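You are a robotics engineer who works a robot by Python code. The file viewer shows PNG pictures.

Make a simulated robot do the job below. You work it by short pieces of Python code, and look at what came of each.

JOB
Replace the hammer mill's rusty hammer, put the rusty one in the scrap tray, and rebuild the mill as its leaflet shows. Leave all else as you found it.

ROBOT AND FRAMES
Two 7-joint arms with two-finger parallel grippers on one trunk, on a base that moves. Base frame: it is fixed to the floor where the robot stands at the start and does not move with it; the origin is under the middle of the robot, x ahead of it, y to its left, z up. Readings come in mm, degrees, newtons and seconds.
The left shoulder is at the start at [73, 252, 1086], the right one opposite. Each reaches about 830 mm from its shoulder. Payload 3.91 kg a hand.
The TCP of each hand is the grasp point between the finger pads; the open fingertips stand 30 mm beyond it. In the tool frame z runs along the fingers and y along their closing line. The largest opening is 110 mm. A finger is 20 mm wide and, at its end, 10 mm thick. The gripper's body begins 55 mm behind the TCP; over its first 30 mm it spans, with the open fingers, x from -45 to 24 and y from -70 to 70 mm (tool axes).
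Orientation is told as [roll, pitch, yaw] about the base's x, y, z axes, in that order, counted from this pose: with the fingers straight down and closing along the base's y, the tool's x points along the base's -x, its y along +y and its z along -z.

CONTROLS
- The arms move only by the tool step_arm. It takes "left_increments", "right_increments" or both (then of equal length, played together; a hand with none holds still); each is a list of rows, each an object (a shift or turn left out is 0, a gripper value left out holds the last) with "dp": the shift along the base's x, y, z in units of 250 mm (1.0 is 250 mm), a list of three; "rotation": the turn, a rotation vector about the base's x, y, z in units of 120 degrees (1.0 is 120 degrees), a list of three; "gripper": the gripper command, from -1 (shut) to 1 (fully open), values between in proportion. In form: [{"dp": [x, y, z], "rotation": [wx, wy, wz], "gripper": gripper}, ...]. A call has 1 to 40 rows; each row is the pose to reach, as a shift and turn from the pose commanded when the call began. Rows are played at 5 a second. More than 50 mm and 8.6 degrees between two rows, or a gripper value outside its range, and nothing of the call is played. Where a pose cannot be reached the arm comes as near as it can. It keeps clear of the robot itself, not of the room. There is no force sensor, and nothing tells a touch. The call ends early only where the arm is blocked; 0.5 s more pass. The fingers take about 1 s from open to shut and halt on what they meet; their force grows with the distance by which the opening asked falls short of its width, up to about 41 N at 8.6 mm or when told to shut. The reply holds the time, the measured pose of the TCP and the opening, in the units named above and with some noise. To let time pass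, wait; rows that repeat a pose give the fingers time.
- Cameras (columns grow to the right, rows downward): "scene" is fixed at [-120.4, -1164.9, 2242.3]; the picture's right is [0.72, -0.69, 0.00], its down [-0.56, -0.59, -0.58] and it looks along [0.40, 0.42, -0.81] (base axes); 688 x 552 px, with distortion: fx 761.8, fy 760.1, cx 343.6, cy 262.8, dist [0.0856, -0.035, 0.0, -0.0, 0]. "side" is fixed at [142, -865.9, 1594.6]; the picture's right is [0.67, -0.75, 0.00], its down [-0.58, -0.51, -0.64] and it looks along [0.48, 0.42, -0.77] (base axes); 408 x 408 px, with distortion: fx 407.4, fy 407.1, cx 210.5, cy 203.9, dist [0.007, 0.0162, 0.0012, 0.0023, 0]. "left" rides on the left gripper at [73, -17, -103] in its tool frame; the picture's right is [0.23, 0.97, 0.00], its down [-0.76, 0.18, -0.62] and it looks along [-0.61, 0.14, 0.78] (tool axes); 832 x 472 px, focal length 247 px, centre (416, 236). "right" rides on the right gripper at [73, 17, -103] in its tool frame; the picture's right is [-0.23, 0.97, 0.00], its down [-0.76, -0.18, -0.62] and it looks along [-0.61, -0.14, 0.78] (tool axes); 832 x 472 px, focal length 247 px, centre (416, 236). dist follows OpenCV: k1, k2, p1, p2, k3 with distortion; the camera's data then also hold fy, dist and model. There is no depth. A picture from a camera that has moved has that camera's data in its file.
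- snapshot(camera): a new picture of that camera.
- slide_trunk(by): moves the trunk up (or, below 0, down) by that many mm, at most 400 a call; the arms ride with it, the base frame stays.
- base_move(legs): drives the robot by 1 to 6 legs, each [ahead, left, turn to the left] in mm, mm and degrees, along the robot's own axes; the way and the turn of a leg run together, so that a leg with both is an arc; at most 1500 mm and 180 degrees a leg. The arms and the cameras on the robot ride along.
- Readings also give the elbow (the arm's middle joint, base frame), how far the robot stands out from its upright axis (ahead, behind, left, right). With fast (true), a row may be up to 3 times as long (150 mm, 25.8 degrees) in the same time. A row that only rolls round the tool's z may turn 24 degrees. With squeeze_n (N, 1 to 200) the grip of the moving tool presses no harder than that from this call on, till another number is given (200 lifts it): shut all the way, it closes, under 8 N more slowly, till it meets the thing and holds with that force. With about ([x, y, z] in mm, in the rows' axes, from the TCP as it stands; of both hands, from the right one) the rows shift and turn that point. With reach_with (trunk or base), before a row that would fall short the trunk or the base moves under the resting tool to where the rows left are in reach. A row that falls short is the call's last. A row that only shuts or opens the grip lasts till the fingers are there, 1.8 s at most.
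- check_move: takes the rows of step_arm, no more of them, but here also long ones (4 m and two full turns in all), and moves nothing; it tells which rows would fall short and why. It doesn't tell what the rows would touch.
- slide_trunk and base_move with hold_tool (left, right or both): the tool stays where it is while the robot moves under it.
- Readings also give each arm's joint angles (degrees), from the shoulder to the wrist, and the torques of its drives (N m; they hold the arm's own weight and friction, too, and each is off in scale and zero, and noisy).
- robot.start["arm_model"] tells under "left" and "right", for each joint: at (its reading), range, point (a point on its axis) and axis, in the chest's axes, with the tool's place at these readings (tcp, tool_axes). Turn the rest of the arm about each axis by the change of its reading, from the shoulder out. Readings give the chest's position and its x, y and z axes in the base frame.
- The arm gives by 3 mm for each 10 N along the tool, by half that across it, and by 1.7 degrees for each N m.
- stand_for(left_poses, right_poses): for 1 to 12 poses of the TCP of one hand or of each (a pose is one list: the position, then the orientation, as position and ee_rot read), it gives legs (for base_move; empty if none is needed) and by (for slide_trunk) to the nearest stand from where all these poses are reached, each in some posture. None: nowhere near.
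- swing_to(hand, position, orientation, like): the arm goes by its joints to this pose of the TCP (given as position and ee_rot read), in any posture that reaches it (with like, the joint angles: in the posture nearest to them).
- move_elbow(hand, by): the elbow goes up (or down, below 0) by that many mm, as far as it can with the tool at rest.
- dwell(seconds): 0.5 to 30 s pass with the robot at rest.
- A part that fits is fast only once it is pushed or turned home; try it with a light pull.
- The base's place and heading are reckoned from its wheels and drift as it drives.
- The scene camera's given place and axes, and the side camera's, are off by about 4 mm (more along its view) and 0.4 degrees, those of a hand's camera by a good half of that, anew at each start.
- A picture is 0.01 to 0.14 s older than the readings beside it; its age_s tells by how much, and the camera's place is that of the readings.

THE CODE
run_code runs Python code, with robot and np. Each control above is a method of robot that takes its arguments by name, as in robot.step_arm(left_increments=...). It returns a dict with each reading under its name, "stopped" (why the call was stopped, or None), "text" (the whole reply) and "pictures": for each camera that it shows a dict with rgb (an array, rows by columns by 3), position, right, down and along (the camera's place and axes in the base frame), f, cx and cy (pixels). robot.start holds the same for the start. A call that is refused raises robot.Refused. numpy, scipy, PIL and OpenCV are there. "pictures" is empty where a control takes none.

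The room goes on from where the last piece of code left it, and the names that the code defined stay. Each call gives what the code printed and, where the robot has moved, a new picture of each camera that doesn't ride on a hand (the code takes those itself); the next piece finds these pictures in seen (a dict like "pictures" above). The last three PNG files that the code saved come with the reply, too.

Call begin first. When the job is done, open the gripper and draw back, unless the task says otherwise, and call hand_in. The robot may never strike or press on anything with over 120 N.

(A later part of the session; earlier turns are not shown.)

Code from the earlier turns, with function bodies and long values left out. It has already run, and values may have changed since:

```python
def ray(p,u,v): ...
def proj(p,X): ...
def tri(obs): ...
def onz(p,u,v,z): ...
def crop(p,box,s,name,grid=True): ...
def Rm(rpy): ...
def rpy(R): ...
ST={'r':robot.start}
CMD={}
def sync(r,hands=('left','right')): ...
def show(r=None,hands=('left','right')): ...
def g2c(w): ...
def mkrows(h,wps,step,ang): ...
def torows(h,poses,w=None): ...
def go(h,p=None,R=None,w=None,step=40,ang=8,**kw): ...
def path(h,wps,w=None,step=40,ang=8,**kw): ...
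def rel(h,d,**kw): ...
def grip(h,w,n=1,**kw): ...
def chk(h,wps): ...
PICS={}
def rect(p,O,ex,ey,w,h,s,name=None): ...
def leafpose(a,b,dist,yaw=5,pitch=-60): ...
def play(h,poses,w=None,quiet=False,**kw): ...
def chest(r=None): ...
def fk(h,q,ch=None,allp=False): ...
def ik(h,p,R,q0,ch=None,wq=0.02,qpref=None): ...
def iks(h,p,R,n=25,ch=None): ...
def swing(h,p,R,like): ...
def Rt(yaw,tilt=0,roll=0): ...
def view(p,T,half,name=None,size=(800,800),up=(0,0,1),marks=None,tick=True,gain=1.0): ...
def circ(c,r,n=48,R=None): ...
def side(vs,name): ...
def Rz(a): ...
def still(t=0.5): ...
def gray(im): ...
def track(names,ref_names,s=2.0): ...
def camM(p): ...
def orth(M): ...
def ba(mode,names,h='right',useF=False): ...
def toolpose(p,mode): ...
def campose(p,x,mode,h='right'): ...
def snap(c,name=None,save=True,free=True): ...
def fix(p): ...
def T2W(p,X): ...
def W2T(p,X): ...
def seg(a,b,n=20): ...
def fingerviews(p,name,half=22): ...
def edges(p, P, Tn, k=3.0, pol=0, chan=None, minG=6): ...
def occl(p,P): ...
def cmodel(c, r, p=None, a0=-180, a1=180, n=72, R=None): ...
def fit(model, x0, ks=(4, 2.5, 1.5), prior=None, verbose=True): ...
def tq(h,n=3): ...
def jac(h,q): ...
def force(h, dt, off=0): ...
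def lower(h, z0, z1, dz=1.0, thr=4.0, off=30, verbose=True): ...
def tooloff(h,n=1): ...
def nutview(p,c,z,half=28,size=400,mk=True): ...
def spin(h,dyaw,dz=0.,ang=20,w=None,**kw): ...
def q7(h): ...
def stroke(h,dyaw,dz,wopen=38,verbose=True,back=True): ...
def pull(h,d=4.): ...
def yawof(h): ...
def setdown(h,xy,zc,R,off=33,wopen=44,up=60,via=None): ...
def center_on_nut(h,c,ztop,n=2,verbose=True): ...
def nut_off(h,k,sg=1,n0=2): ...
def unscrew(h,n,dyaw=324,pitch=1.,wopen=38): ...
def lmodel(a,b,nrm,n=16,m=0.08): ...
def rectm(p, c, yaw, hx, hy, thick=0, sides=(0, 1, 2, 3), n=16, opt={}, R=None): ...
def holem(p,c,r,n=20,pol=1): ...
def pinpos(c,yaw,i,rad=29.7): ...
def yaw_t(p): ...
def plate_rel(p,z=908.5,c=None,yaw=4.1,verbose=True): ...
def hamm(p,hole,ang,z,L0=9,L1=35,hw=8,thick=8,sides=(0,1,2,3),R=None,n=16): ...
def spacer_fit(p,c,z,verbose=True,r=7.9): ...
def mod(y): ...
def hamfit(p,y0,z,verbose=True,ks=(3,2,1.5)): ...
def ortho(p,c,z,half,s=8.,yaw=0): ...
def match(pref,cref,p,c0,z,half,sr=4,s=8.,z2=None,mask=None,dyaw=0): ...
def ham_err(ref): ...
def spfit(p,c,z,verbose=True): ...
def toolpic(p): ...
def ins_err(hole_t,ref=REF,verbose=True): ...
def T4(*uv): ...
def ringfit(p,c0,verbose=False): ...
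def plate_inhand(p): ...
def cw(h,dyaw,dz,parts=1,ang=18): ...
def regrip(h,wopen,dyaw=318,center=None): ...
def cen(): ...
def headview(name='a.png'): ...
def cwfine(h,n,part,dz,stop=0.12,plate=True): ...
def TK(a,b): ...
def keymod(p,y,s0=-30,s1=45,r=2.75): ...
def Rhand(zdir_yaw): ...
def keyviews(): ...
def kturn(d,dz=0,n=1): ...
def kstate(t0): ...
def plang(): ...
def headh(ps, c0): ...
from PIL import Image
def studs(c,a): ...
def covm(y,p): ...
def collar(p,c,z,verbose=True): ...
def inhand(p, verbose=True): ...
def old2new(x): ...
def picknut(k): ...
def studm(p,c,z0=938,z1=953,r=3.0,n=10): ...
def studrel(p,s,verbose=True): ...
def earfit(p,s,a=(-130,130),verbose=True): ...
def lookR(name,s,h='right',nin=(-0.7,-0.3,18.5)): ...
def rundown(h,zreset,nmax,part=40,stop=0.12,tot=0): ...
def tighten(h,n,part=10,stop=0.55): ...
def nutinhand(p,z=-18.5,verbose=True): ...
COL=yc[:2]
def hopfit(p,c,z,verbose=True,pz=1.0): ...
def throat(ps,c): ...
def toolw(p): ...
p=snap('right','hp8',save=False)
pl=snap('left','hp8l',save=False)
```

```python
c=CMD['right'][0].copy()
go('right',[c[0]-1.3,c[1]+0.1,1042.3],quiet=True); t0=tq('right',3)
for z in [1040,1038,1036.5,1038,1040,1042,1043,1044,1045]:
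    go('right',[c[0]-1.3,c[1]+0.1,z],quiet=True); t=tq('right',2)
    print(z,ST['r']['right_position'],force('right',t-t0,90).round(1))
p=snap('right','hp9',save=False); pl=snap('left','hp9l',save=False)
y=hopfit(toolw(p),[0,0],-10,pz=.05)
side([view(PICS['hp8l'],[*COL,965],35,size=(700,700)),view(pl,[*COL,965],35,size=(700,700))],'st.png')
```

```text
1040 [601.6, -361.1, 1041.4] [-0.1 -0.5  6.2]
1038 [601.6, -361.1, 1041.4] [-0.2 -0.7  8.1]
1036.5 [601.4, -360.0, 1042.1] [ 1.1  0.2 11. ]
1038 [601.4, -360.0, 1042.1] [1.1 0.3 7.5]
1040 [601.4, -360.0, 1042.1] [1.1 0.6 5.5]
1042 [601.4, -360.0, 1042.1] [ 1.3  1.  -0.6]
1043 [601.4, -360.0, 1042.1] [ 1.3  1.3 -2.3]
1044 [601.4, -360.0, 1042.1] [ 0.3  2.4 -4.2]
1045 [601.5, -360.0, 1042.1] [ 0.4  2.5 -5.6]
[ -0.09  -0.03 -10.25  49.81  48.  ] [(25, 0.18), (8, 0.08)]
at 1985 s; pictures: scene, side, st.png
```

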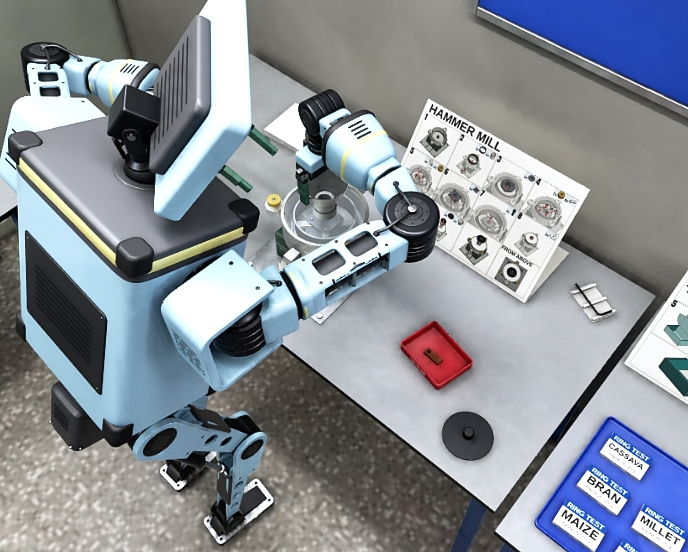

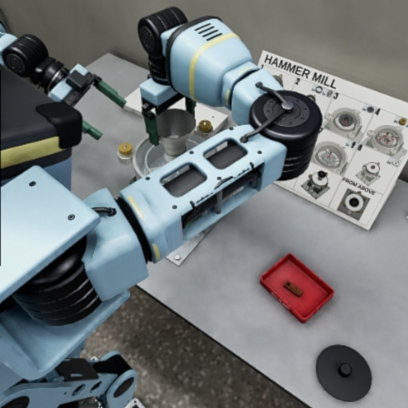

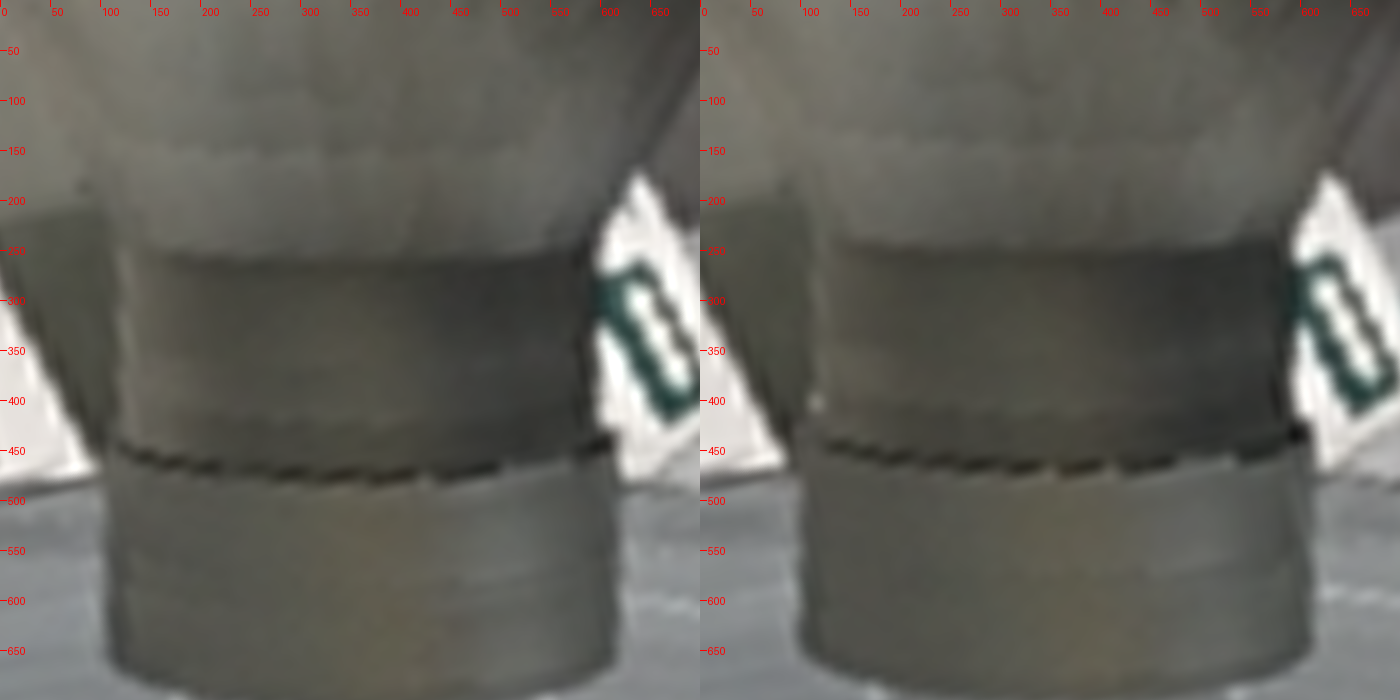

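```python
c=CMD['right'][0].copy()
go('right',[c[0],c[1],1037],step=2,quiet=True); still()
go('right',[c[0],c[1],1041.5],step=2,quiet=True)
grip('right',110,quiet=True); still()
rel('right',[0,0,68],step=10,quiet=True); still()
p=snap('right','hp10'); y=hopfit(p,COL,1031,pz=.05); print(p['t'])
yo=hopfit(PICS['h0'],[601,-353],1031,pz=.05)
HC=y[:3]
lc=old2new([490,-890])+[3,-2]; print(lc)
path('right',[([590,-560,1115],Rt(60,0)),([520,-800,1060],Rt(10,0)),([lc[0],lc[1],960],Rt(0,0)),([lc[0],lc[1],880],Rt(0,0))],w=50,step=35); still()
p=snap('right','ld0')
print(PICS['lidpark']['t'])
Image.fromarray(PICS['lidpark']['rgb']).save('ref.png')
```

```text
[ 600.8  -360.13 1029.61   47.85   47.81] [(37, 0.12), (60, 0.08)]
[ 601.81538393 -361.1951994  1107.42258075]
[ 599.95 -353.81 1032.53   50.61   47.25] [(39, 0.1), (7, 0.09)]
[ 486.61165479 -896.60901337]
right [486.2, -897.9, 877.7] [-0.1, 0.1, 0.0] w 49.9 err [-0.4 -1.3 -2.3] [-0.1  0.1  0. ] q [90, 94, -94, 105, 85, -66, 11]
[ 492.57961486 -891.55734377  900.61602636]
at 1996 s; pictures: scene, side, hp10.png, ld0.png, ref.png
```

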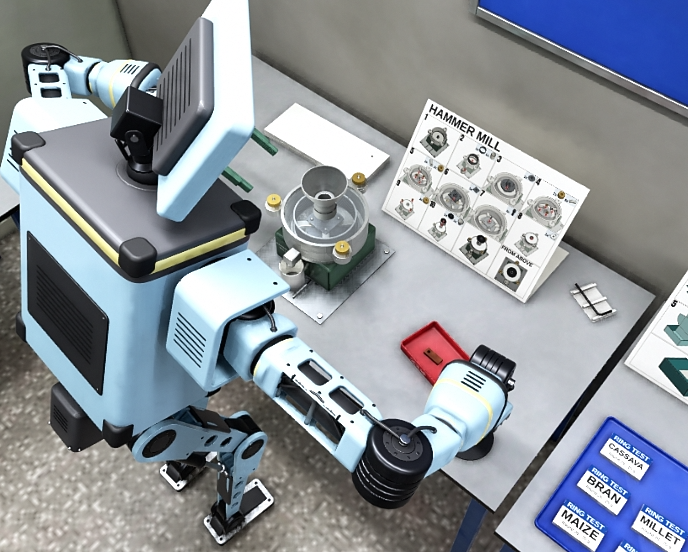

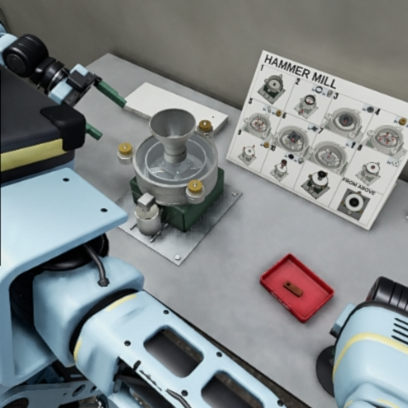

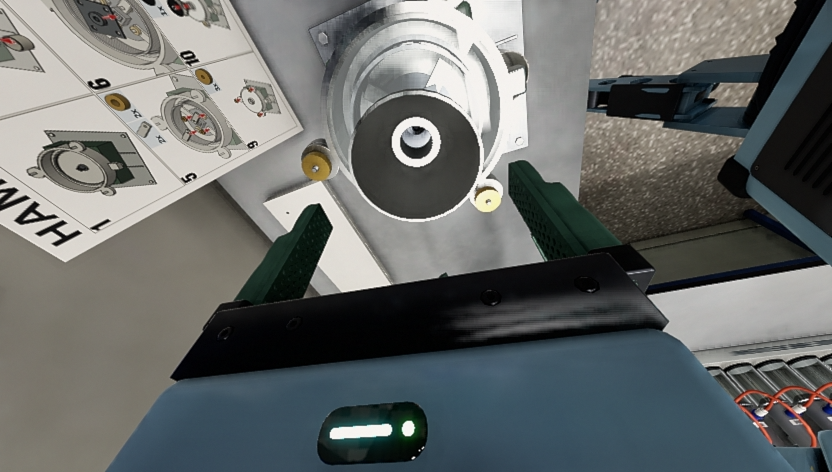

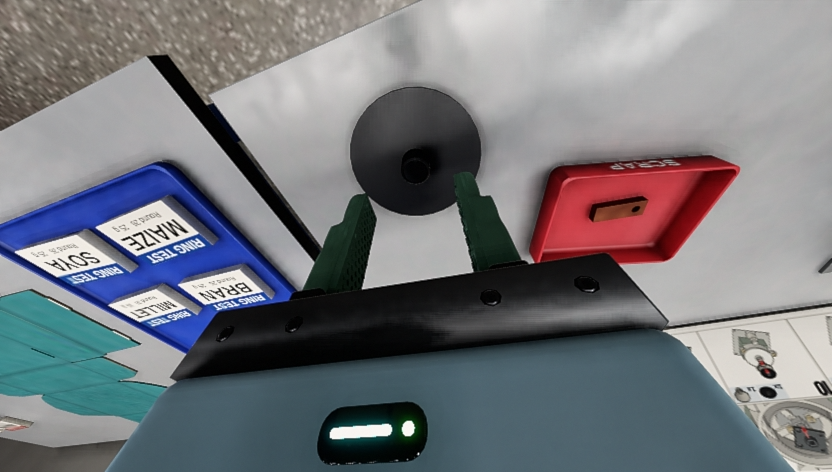

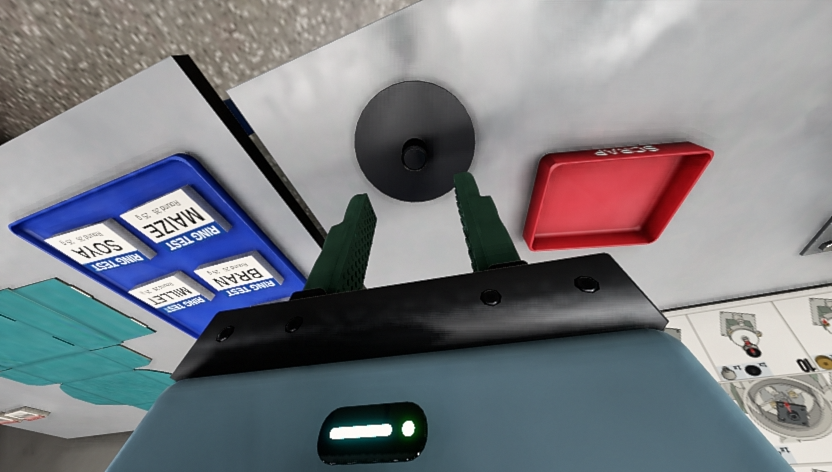

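```python
def lidfit(p,c,z,verbose=True,pz=.05):
    return fit(lambda y:[(p,*cmodel([y[0],y[1],y[2]],52.2,p,-110,110,70),dict(pol=1))],[c[0],c[1],z],ks=(5,3,1.5),verbose=verbose,prior=[.001,.001,pz])
lidfit(PICS['lidpark'],[493,-891],786)
y=lidfit(PICS['ld0'],lc,786,pz=1); 
go('right',[y[0],y[1]+1.3,845],step=12,quiet=True)
go('right',[y[0],y[1]+1.3,820.5],step=6); still()
for i in range(2):
    p=snap('right','ld1',save=False); y=lidfit(p,y,786,pz=1); e=y[:2]-p['t'][:2]; print(p['t'],e)
    if np.linalg.norm(e)<0.7: break
    rel('right',[e[0]*.8,e[1]*.8,0],quiet=True); still()
grip('right',26,quiet=True); grip('right',0,squeeze_n=25); still()
rel('right',[0,0,10],step=4,quiet=True); rel('right',[0,0,60],step=15); still()
p=snap('right','ld2'); q=toolw(p); yl=lidfit(q,[0,0],-33)
```

```text
[ 495.16 -891.82  784.79] [(61, 0.06)]
[ 489.72 -897.42  785.03] [(54, 0.06)]
right [488.0, -898.0, 818.9] [0.0, 0.1, 0.0] w 49.9 err [-1.7 -1.9 -1.6] [0.  0.1 0. ] q [84, 89, -98, 99, 83, -57, 12]
[ 489.3  -897.35  785.22] [(40, 0.11)]
[ 488.1748406  -897.87816046  819.40792923] [1.127784   0.52417286]
[ 489.59 -897.95  784.72] [(40, 0.12)]
[ 490.00373457 -898.50176969  818.89470948] [-0.41211702  0.55148688]
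right [489.5, -898.6, 818.8] [-0.1, 0.1, 0.0] w 20.6 err [-1.1 -2.9 -1.7] [-0.1  0.1  0. ] q [84, 88, -98, 99, 83, -58, 12]
right [489.5, -898.0, 891.3] [0.0, 0.1, 0.0] w 20.6 err [-1.1 -2.3  0.8] [0.  0.1 0. ] q [88, 94, -90, 105, 86, -69, 11]
[ -0.32  -0.15 -34.33] [(38, 0.1)]
at 2004 s; pictures: scene, side, ld2.png
```

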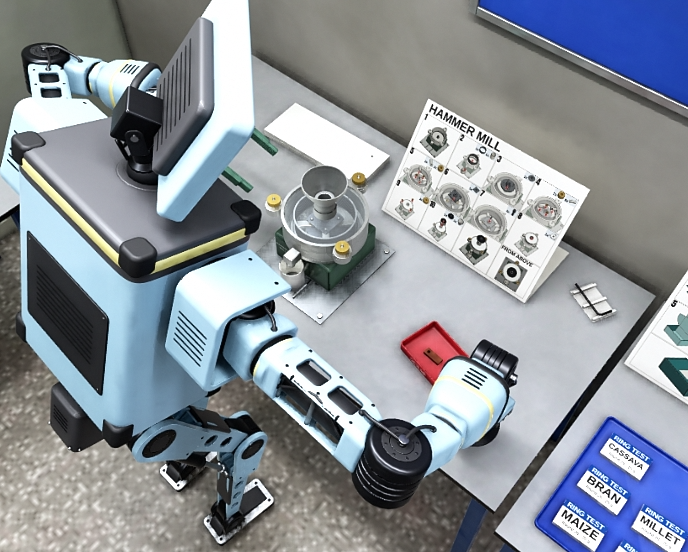

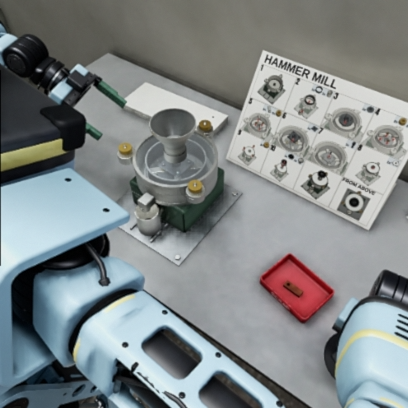

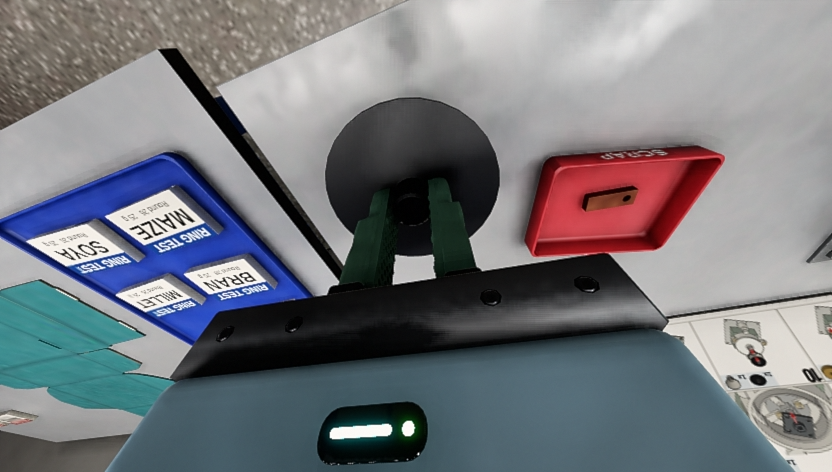

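```python
go('left',[550,-190,1065],Rt(-72,55))
path('right',[([520,-820,1060],Rt(10,0)),([590,-560,1130],Rt(70,0)),([602.5,-359.5,1130],Rt(90,0))],step=30,ang=7)
go('right',[602.8,-359.3,1082],step=10); still()
p=snap('right','ld3'); pl=snap('left','ld3l'); print(p['t'])
side([view(pl,[601.3,-360.5,1035],70,size=(1400,700),marks=[circ([601.3,-360.5,1031],50)])],'st.png')
```

```text
left [552.8, -188.9, 1063.3] [0.0, -54.9, -72.0] w 110.1 err [ 2.8  1.1 -1.7] [0.1 0.  0. ] q [83, 70, -66, 135, 95, -41, -14]
right [603.2, -358.8, 1126.5] [0.1, 0.2, 90.2] w 20.6 err [ 0.7  0.7 -3.5] [-0.2  0.1  0.2] q [120, 16, -82, 95, 101, -100, -10]
right [601.9, -360.8, 1080.6] [0.0, 0.0, 90.0] w 20.6 err [-0.9 -1.5 -1.4] [ 0.  0. -0.] q [116, 16, -85, 98, 97, -96, -9]
[ 602.50435963 -360.72717431 1080.02324201]
at 2012 s; pictures: scene, side, ld3.png, ld3l.png, st.png
```

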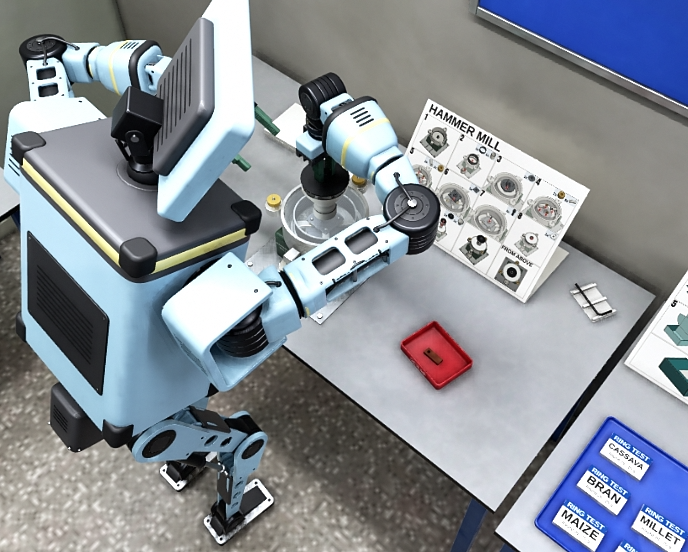

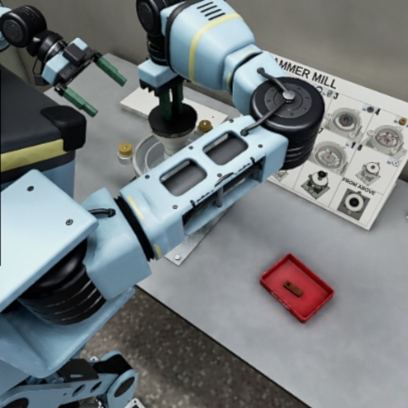

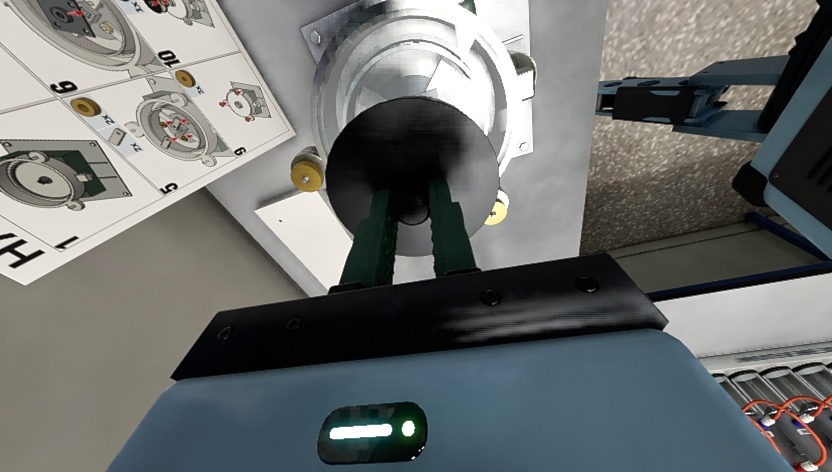

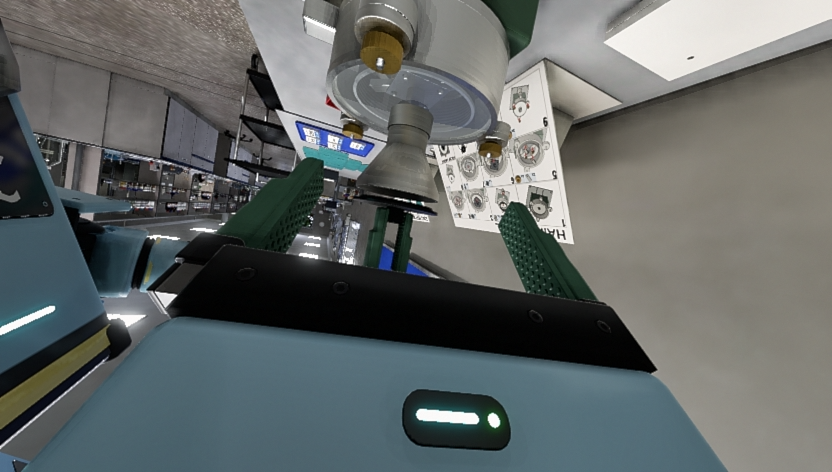

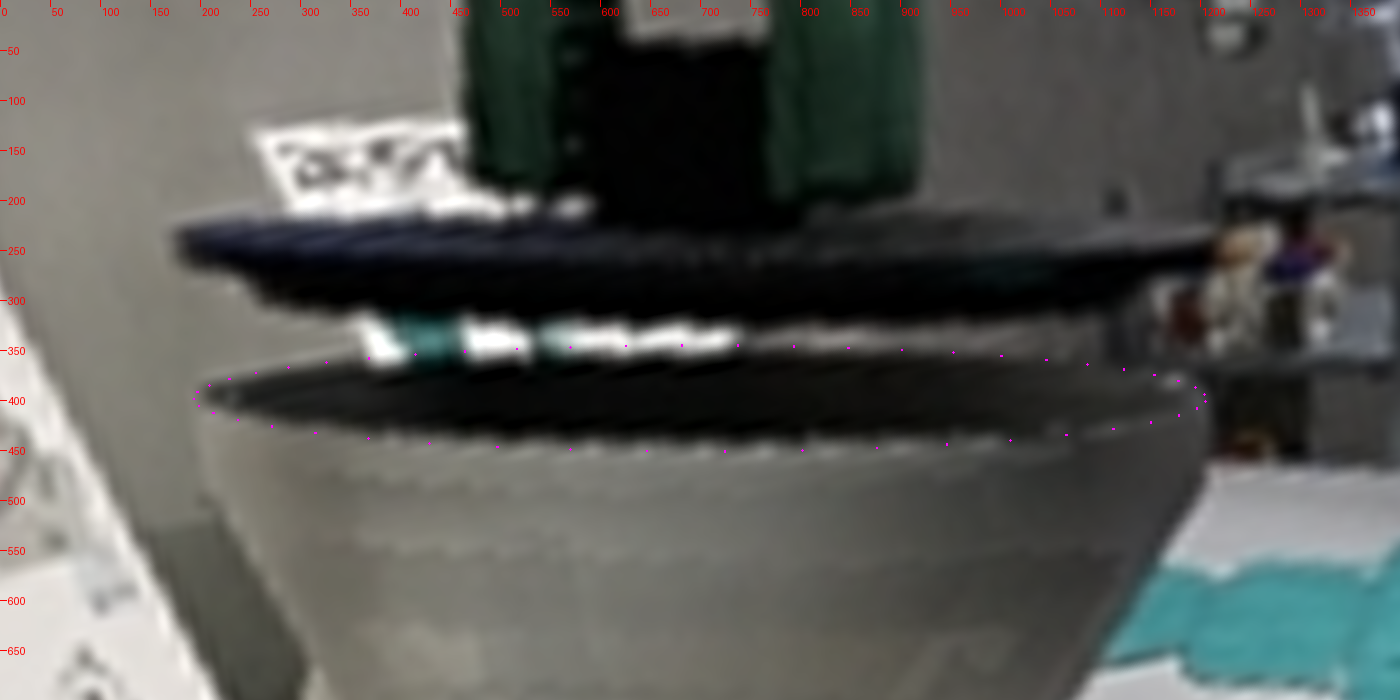

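```python
rel('right',[-0.7,0,0],quiet=True)
z,F=lower('right',1076,1060,dz=1.0,thr=9.0,off=38)
p=snap('right','ld4',save=False); pl=snap('left','ld4l',save=False); print(p['t'])
side([view(pl,[601.3,-360.5,1035],70,size=(1400,700))],'st.png')
```

```text
(1075.0, 1074.6, [-0.1, 0.1, 0.1])
(1074.0, 1073.3, [-0.0, 0.1, -0.1])
(1073.0, 1071.9, [-0.1, 0.2, -0.1])
(1072.0, 1072.0, [0.0, 0.1, -0.0])
(1071.0, 1070.3, [-0.1, -0.1, 0.4])
(1070.0, 1069.2, [-0.1, 0.1, -0.1])
(1069.0, 1067.5, [-0.3, 0.9, 0.9])
(1068.0, 1067.3, [-1.7, 1.5, 3.2])
(1067.0, 1067.0, [-0.3, 0.7, 2.8])
(1066.0, 1067.0, [-0.0, 0.1, 5.8])
(1065.0, 1067.0, [-0.1, -0.2, 9.8])
[ 600.52058218 -361.64781786 1067.1487308 ]
at 2026 s; pictures: scene, side, st.png
```

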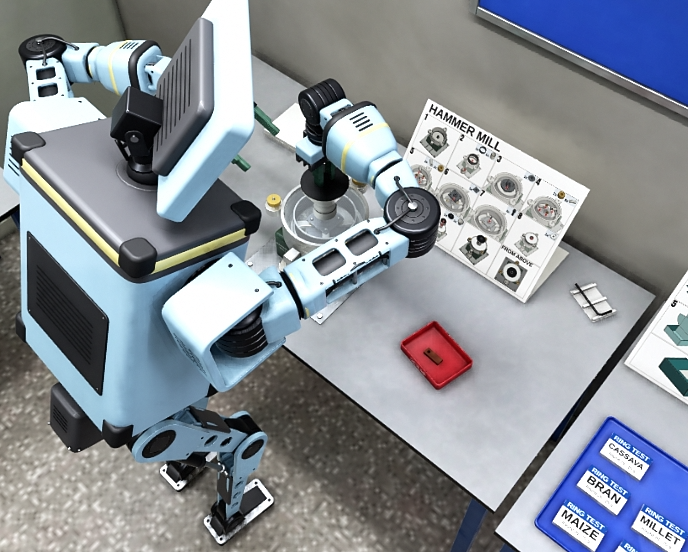

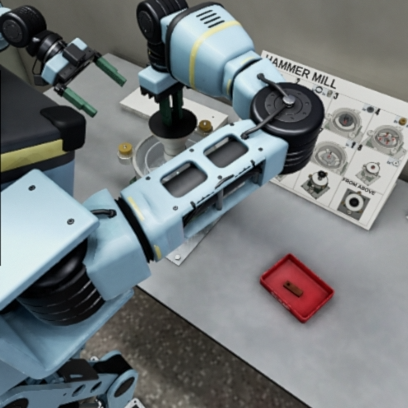

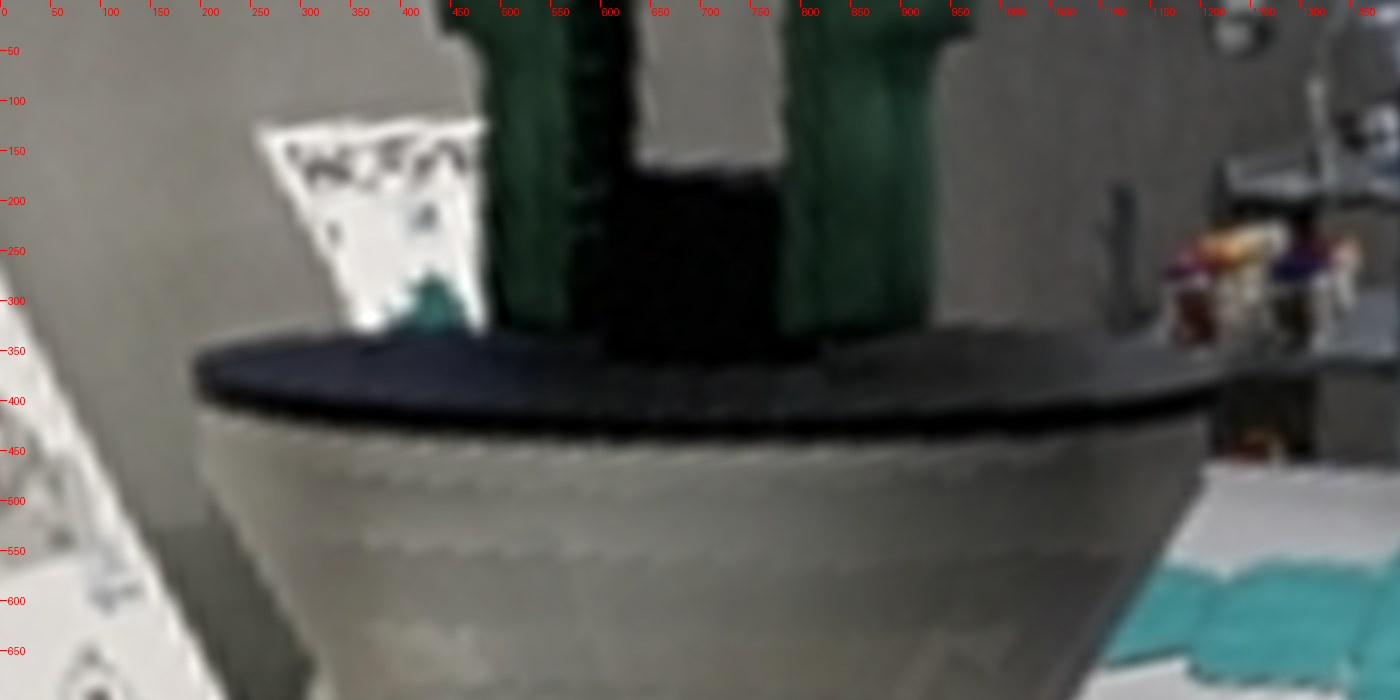

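```python
c=CMD['right'][0].copy()+[0.6,0.3,0]
go('right',[c[0],c[1],1068],quiet=True); t0=tq('right',2)
for z in [1069,1070,1068,1066,1064.5,1067.5]:
    go('right',[c[0],c[1],z],quiet=True); t=tq('right',2)
    print(z,ST['r']['right_position'],force('right',t-t0,38).round(1))
grip('right',50,quiet=True); still()
rel('right',[0,0,50],step=10,quiet=True); still()
p=snap('right','ld5'); pl=snap('left','ld5l',save=False); print(p['t'])
lidfit(p,[601,-361],1034)
side([view(pl,[601.3,-360.5,1010],90,size=(1200,900))],'st.png')
```

```text
1069 [602.2, -359.9, 1069.0] [-0.2  0.3 -1.7]
1070 [601.9, -360.5, 1068.3] [ 2.5 -0.5 -3.2]
1068 [601.3, -360.2, 1067.8] [ 2.   0.  -1.8]
1066 [601.3, -360.2, 1067.8] [0.8 0.7 1.7]
1064.5 [601.3, -360.2, 1067.8] [0.8 0.5 3.4]
1067.5 [601.3, -360.2, 1067.8] [ 2.3 -0.2 -0. ]
[ 602.08302729 -359.42868257 1115.99781842]
[ 602.   -360.53 1033.22] [(51, 0.12)]
at 2038 s; pictures: scene, side, ld5.png, st.png
```

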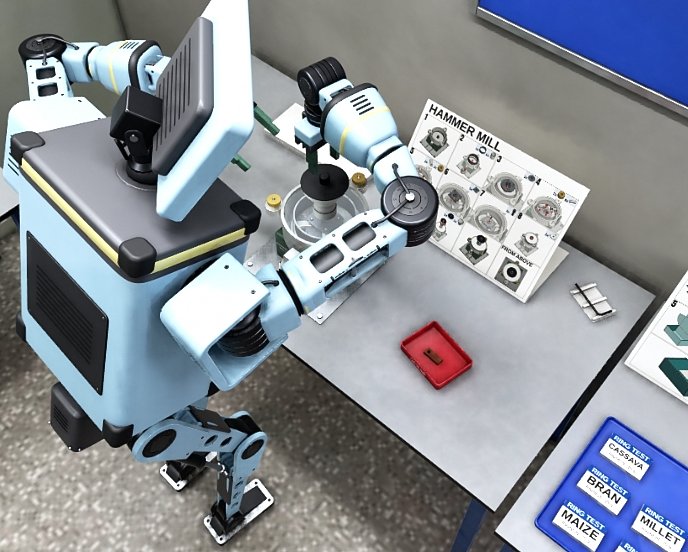

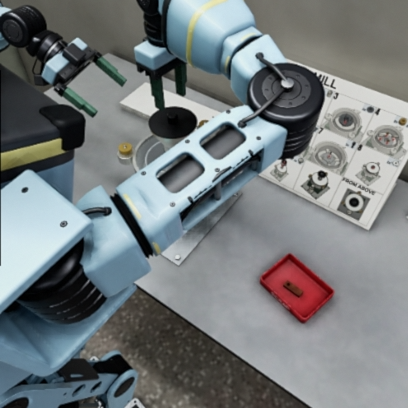

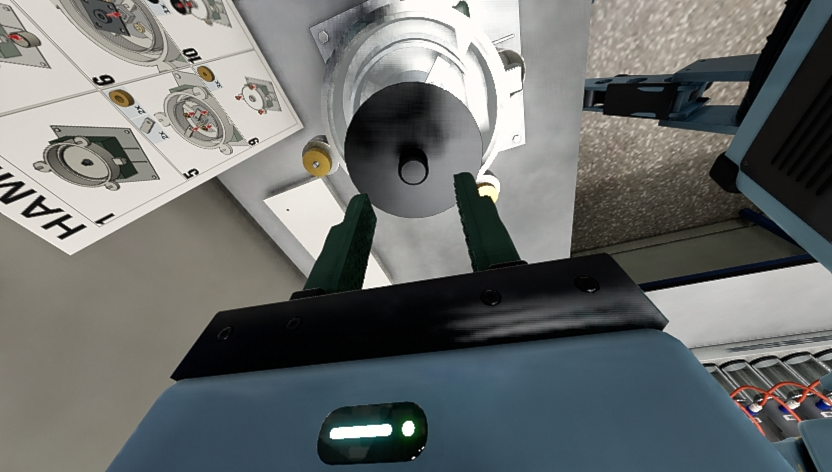

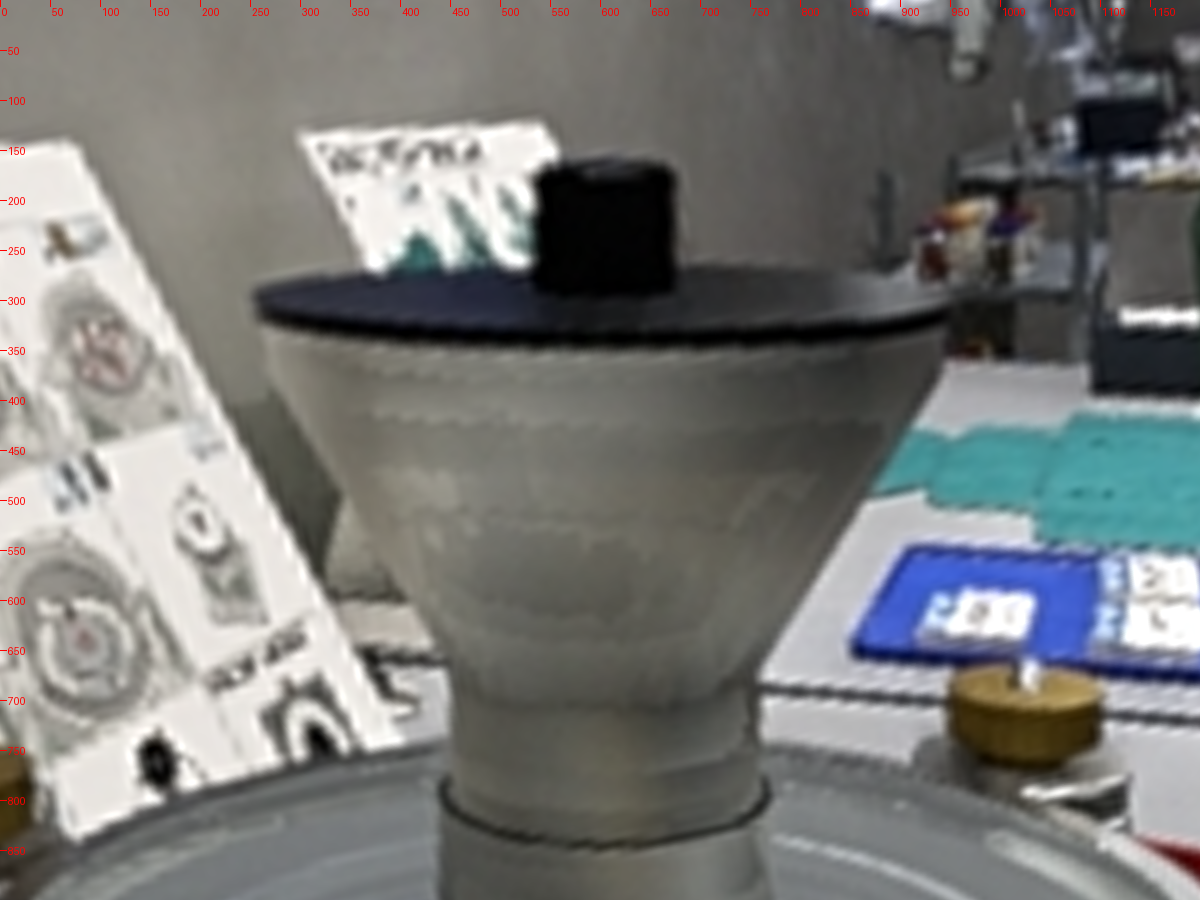

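```python
for n in ['l0','l1','l2','l3','l4','ll0','ll1','ll2','g0','ld5']:
    p=PICS[n]
    c=[601,-353] if n!='ld5' else [602,-360.5]
    try:
        y=lidfit(p,c,1034,verbose=False); print(n,p.get('hand'),p['t'].round(0),y.round(1))
    except Exception as e: print(n,e)
side([view(PICS['ld4l'],[601.3,-360.5,995],60,size=(700,800)),view(PICS['ld5l'],[601.3,-360.5,995],60,size=(700,800))],'st.png')
a=PICS['ld4l']['rgb'].astype(float); b=PICS['ld5l']['rgb'].astype(float)
import cv2
def sh(x0,x1,y0,y1):
    A=cv2.resize(a[y0:y1,x0:x1].mean(2).astype(np.float32),None,fx=8,fy=8,interpolation=cv2.INTER_CUBIC)
    B=cv2.resize(b[y0-2:y1+2,x0-2:x1+2].mean(2).astype(np.float32),None,fx=8,fy=8,interpolation=cv2.INTER_CUBIC)
    M=cv2.matchTemplate(B,A,cv2.TM_CCOEFF_NORMED); j,i=np.unravel_index(M.argmax(),M.shape); return (i-16)/8,(j-16)/8,round(float(M.max()),3)
print('nut',sh(360,405,30,75),'collar',sh(385,435,100,140),'cone',sh(360,440,140,185),'lid',sh(352,375,186,200),sh(415,440,194,208))
```

```text
l0 right [ 601. -353. 1132.] [ 601.2 -353.7 1033.1]
l1 right [ 602. -353. 1130.] [ 600.8 -352.8 1033.1]
l2 right [ 603. -353. 1130.] [ 600.9 -352.8 1032.8]
l3 right [ 600. -353. 1124.] [ 600.7 -353.  1032.4]
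l4 right [ 603. -354. 1124.] [ 600.3 -352.2 1032.4]
ll0 left [ 601. -354. 1125.] [ 600.8 -352.5 1033.4]
ll1 left [ 602. -353. 1125.] [ 600.6 -352.6 1033.1]
ll2 left [ 604. -352. 1126.] [ 601.3 -352.7 1033.7]
g0 right [ 603. -355. 1067.] [ 600.  -352.3 1033.6]
ld5 right [ 602. -359. 1116.] [ 602.  -360.5 1033.2]
nut (np.float64(-0.5), np.float64(-0.5), 0.98) collar (np.float64(-0.25), np.float64(-0.125), 0.946) cone (np.float64(-0.25), np.float64(-0.125), 0.991) lid (np.float64(0.0), np.float64(-0.125), 0.793) (np.float64(0.0), np.float64(-0.125), 0.99)
at 2038 s; pictures: st.png
```

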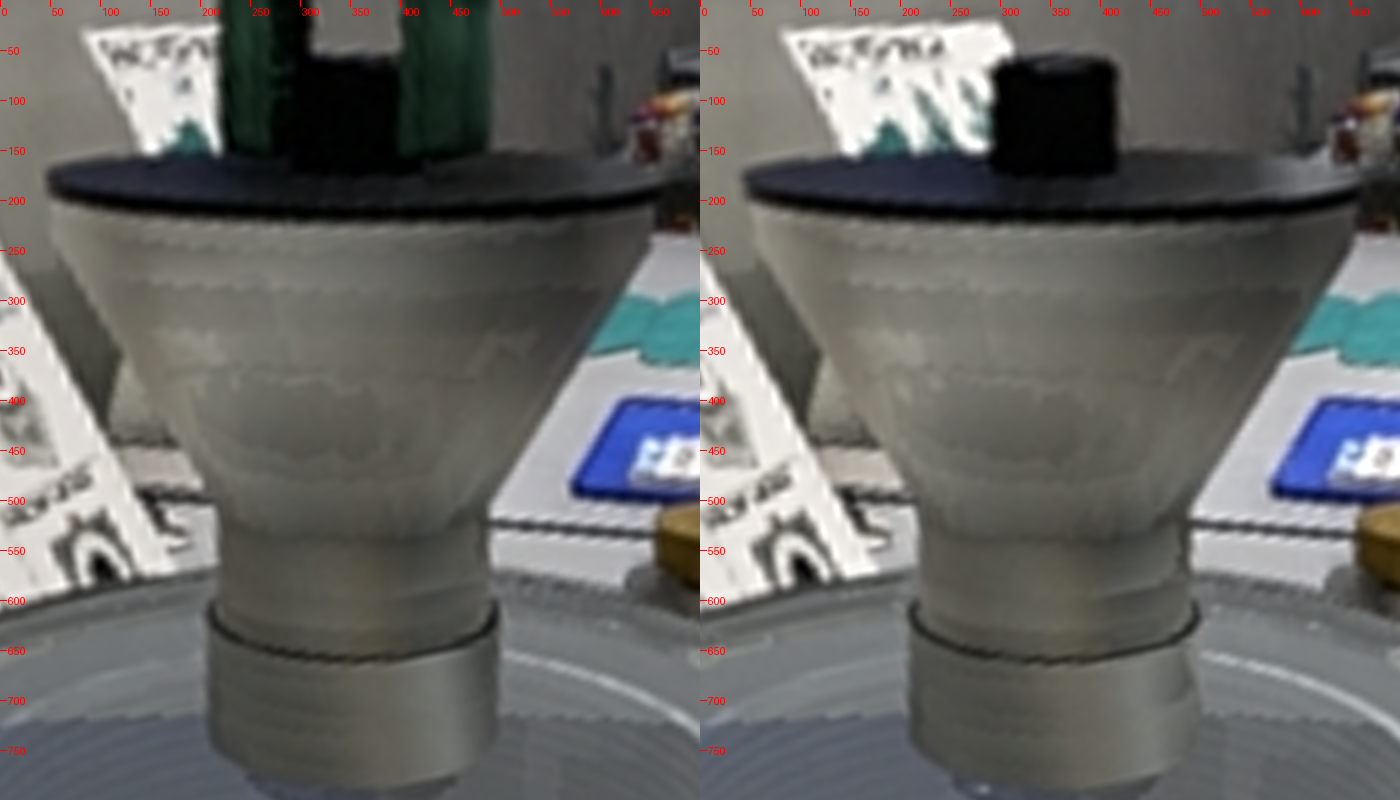

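```python
rel('right',[0,0,20],quiet=True)
go('right',[590,-600,1120],Rt(85,0),w=110,squeeze_n=200,quiet=True)
go('right',[600,-620,1000],Rt(90,55),quiet=True); still()
p=snap('right','fin0',save=False)
go('left',[560,-170,1010],Rt(-80,55),quiet=True); still()
pl=snap('left','fin1',save=False)
side([view(p,[601,-360,925],170,size=(800,750)),view(pl,[601,-360,925],170,size=(800,750))],'st.png')
go('right',[560,-660,1080],Rt(70,10),quiet=True)
go('left',[540,-60,1090],Rt(-70,10),quiet=True)
r=robot.base_move(legs=[[-170,0,0]]); sync(r); print(r['stopped'],r['robot x, y, heading'])
s0=robot.start['pictures']['scene']['rgb']; s1=robot.snapshot(camera='scene')['pictures']['scene']['rgb']
Image.fromarray(np.hstack([s0,s1])).save('cmp.png')
t0_=robot.start['pictures']['side']['rgb']; t1_=robot.snapshot(camera='side')['pictures']['side']['rgb']
Image.fromarray(np.hstack([t0_,t1_])).resize((1632,816),Image.LANCZOS).save('cmp2.png')
show()
```

```text
None [-10.0, -337.1, -0.8]
left [370.1, -59.5, 1086.7] [0.0, -10.1, -70.1] w 110.1 q [100.4, 68.4, -65.4, 127.8, 99.3, -95.1, -9.5]
right [387.9, -660.7, 1079.2] [-0.1, -10.0, 69.7] w 109.4 q [106.0, 72.4, -74.3, 121.2, 99.2, -91.8, -20.7]
at 2050 s; pictures: scene, side, st.png, cmp.png, cmp2.png
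```

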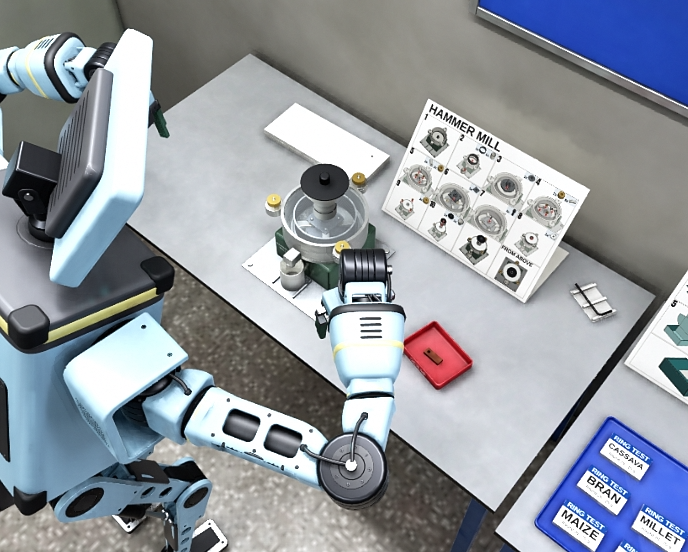

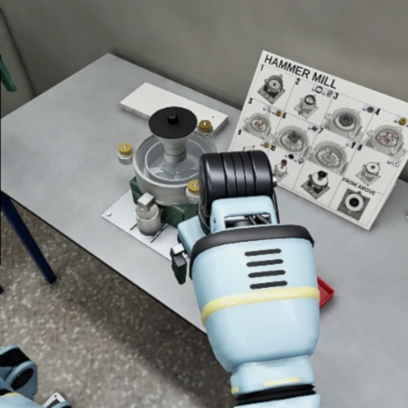

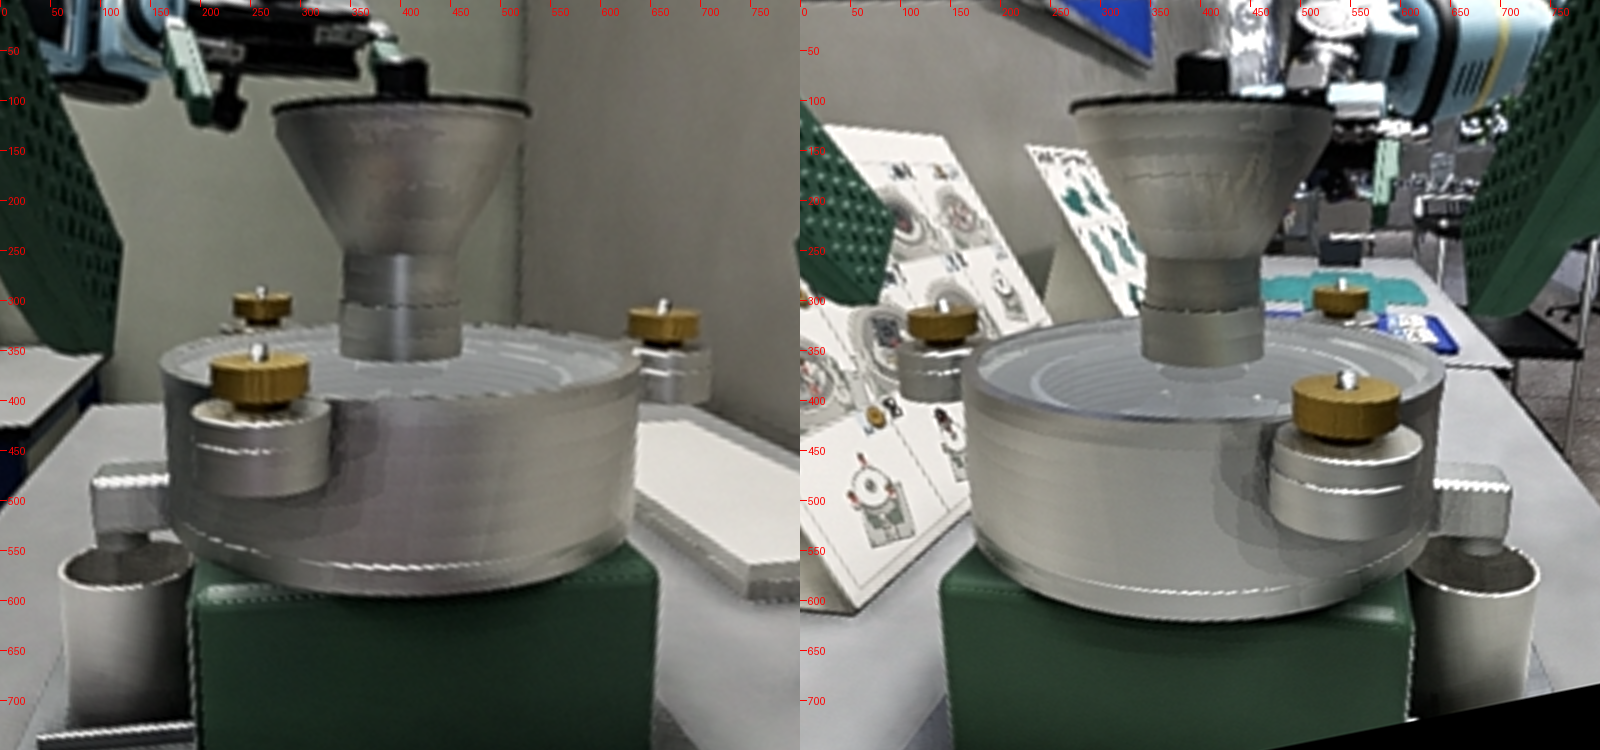

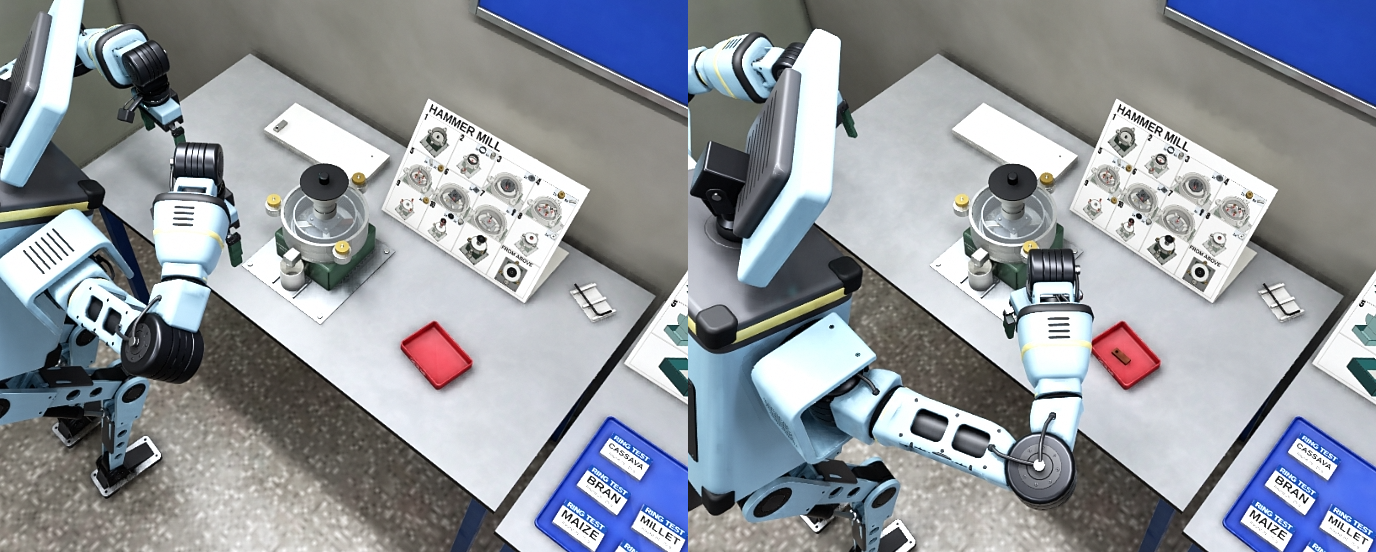

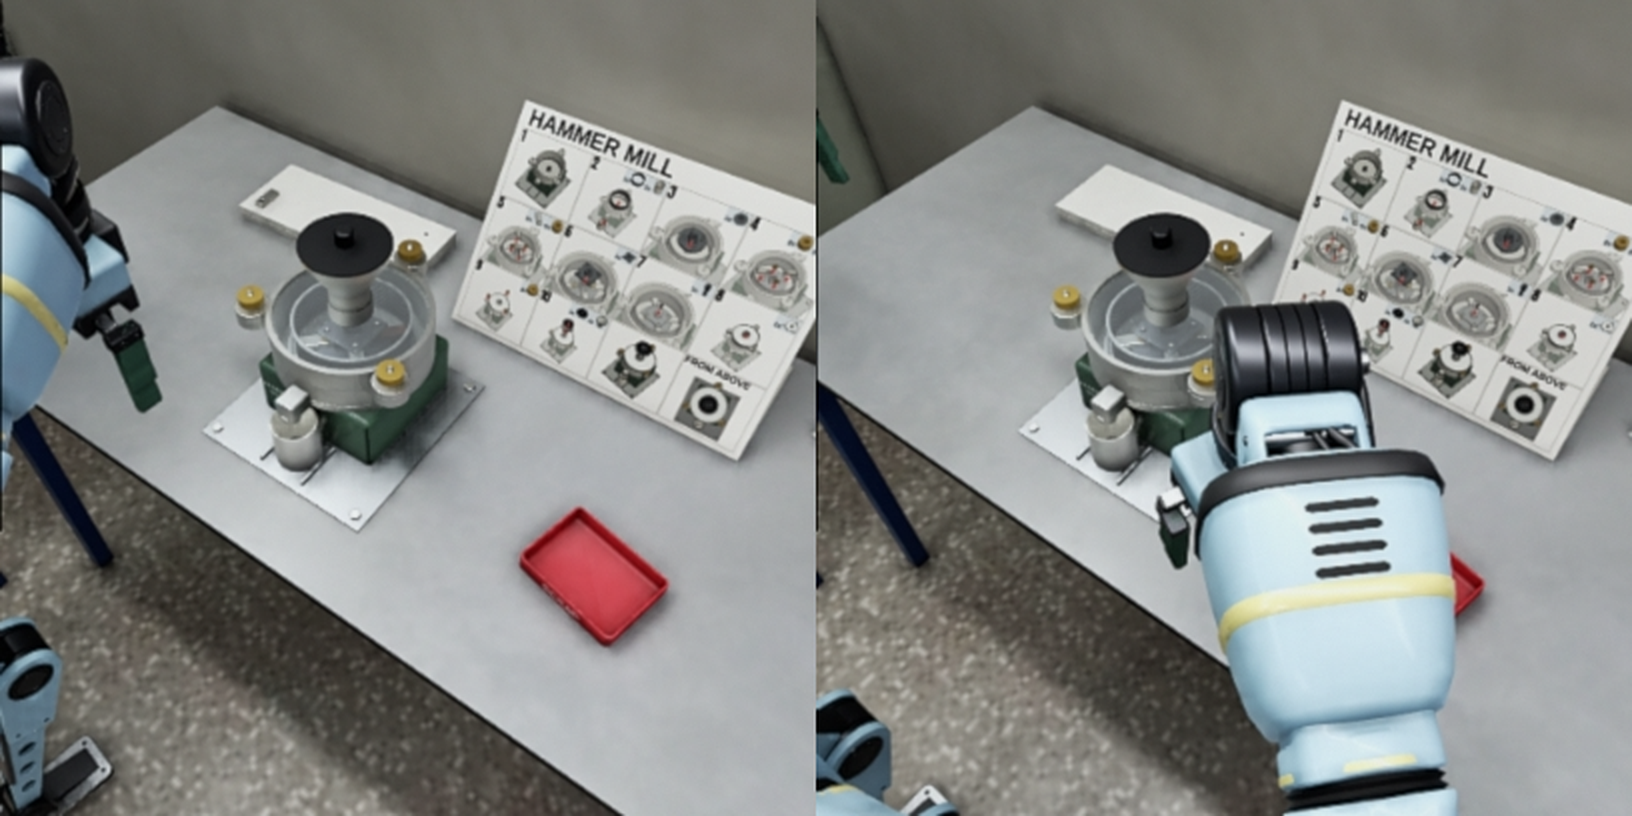

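Request:
hand_in()

```text
Handed in.
```

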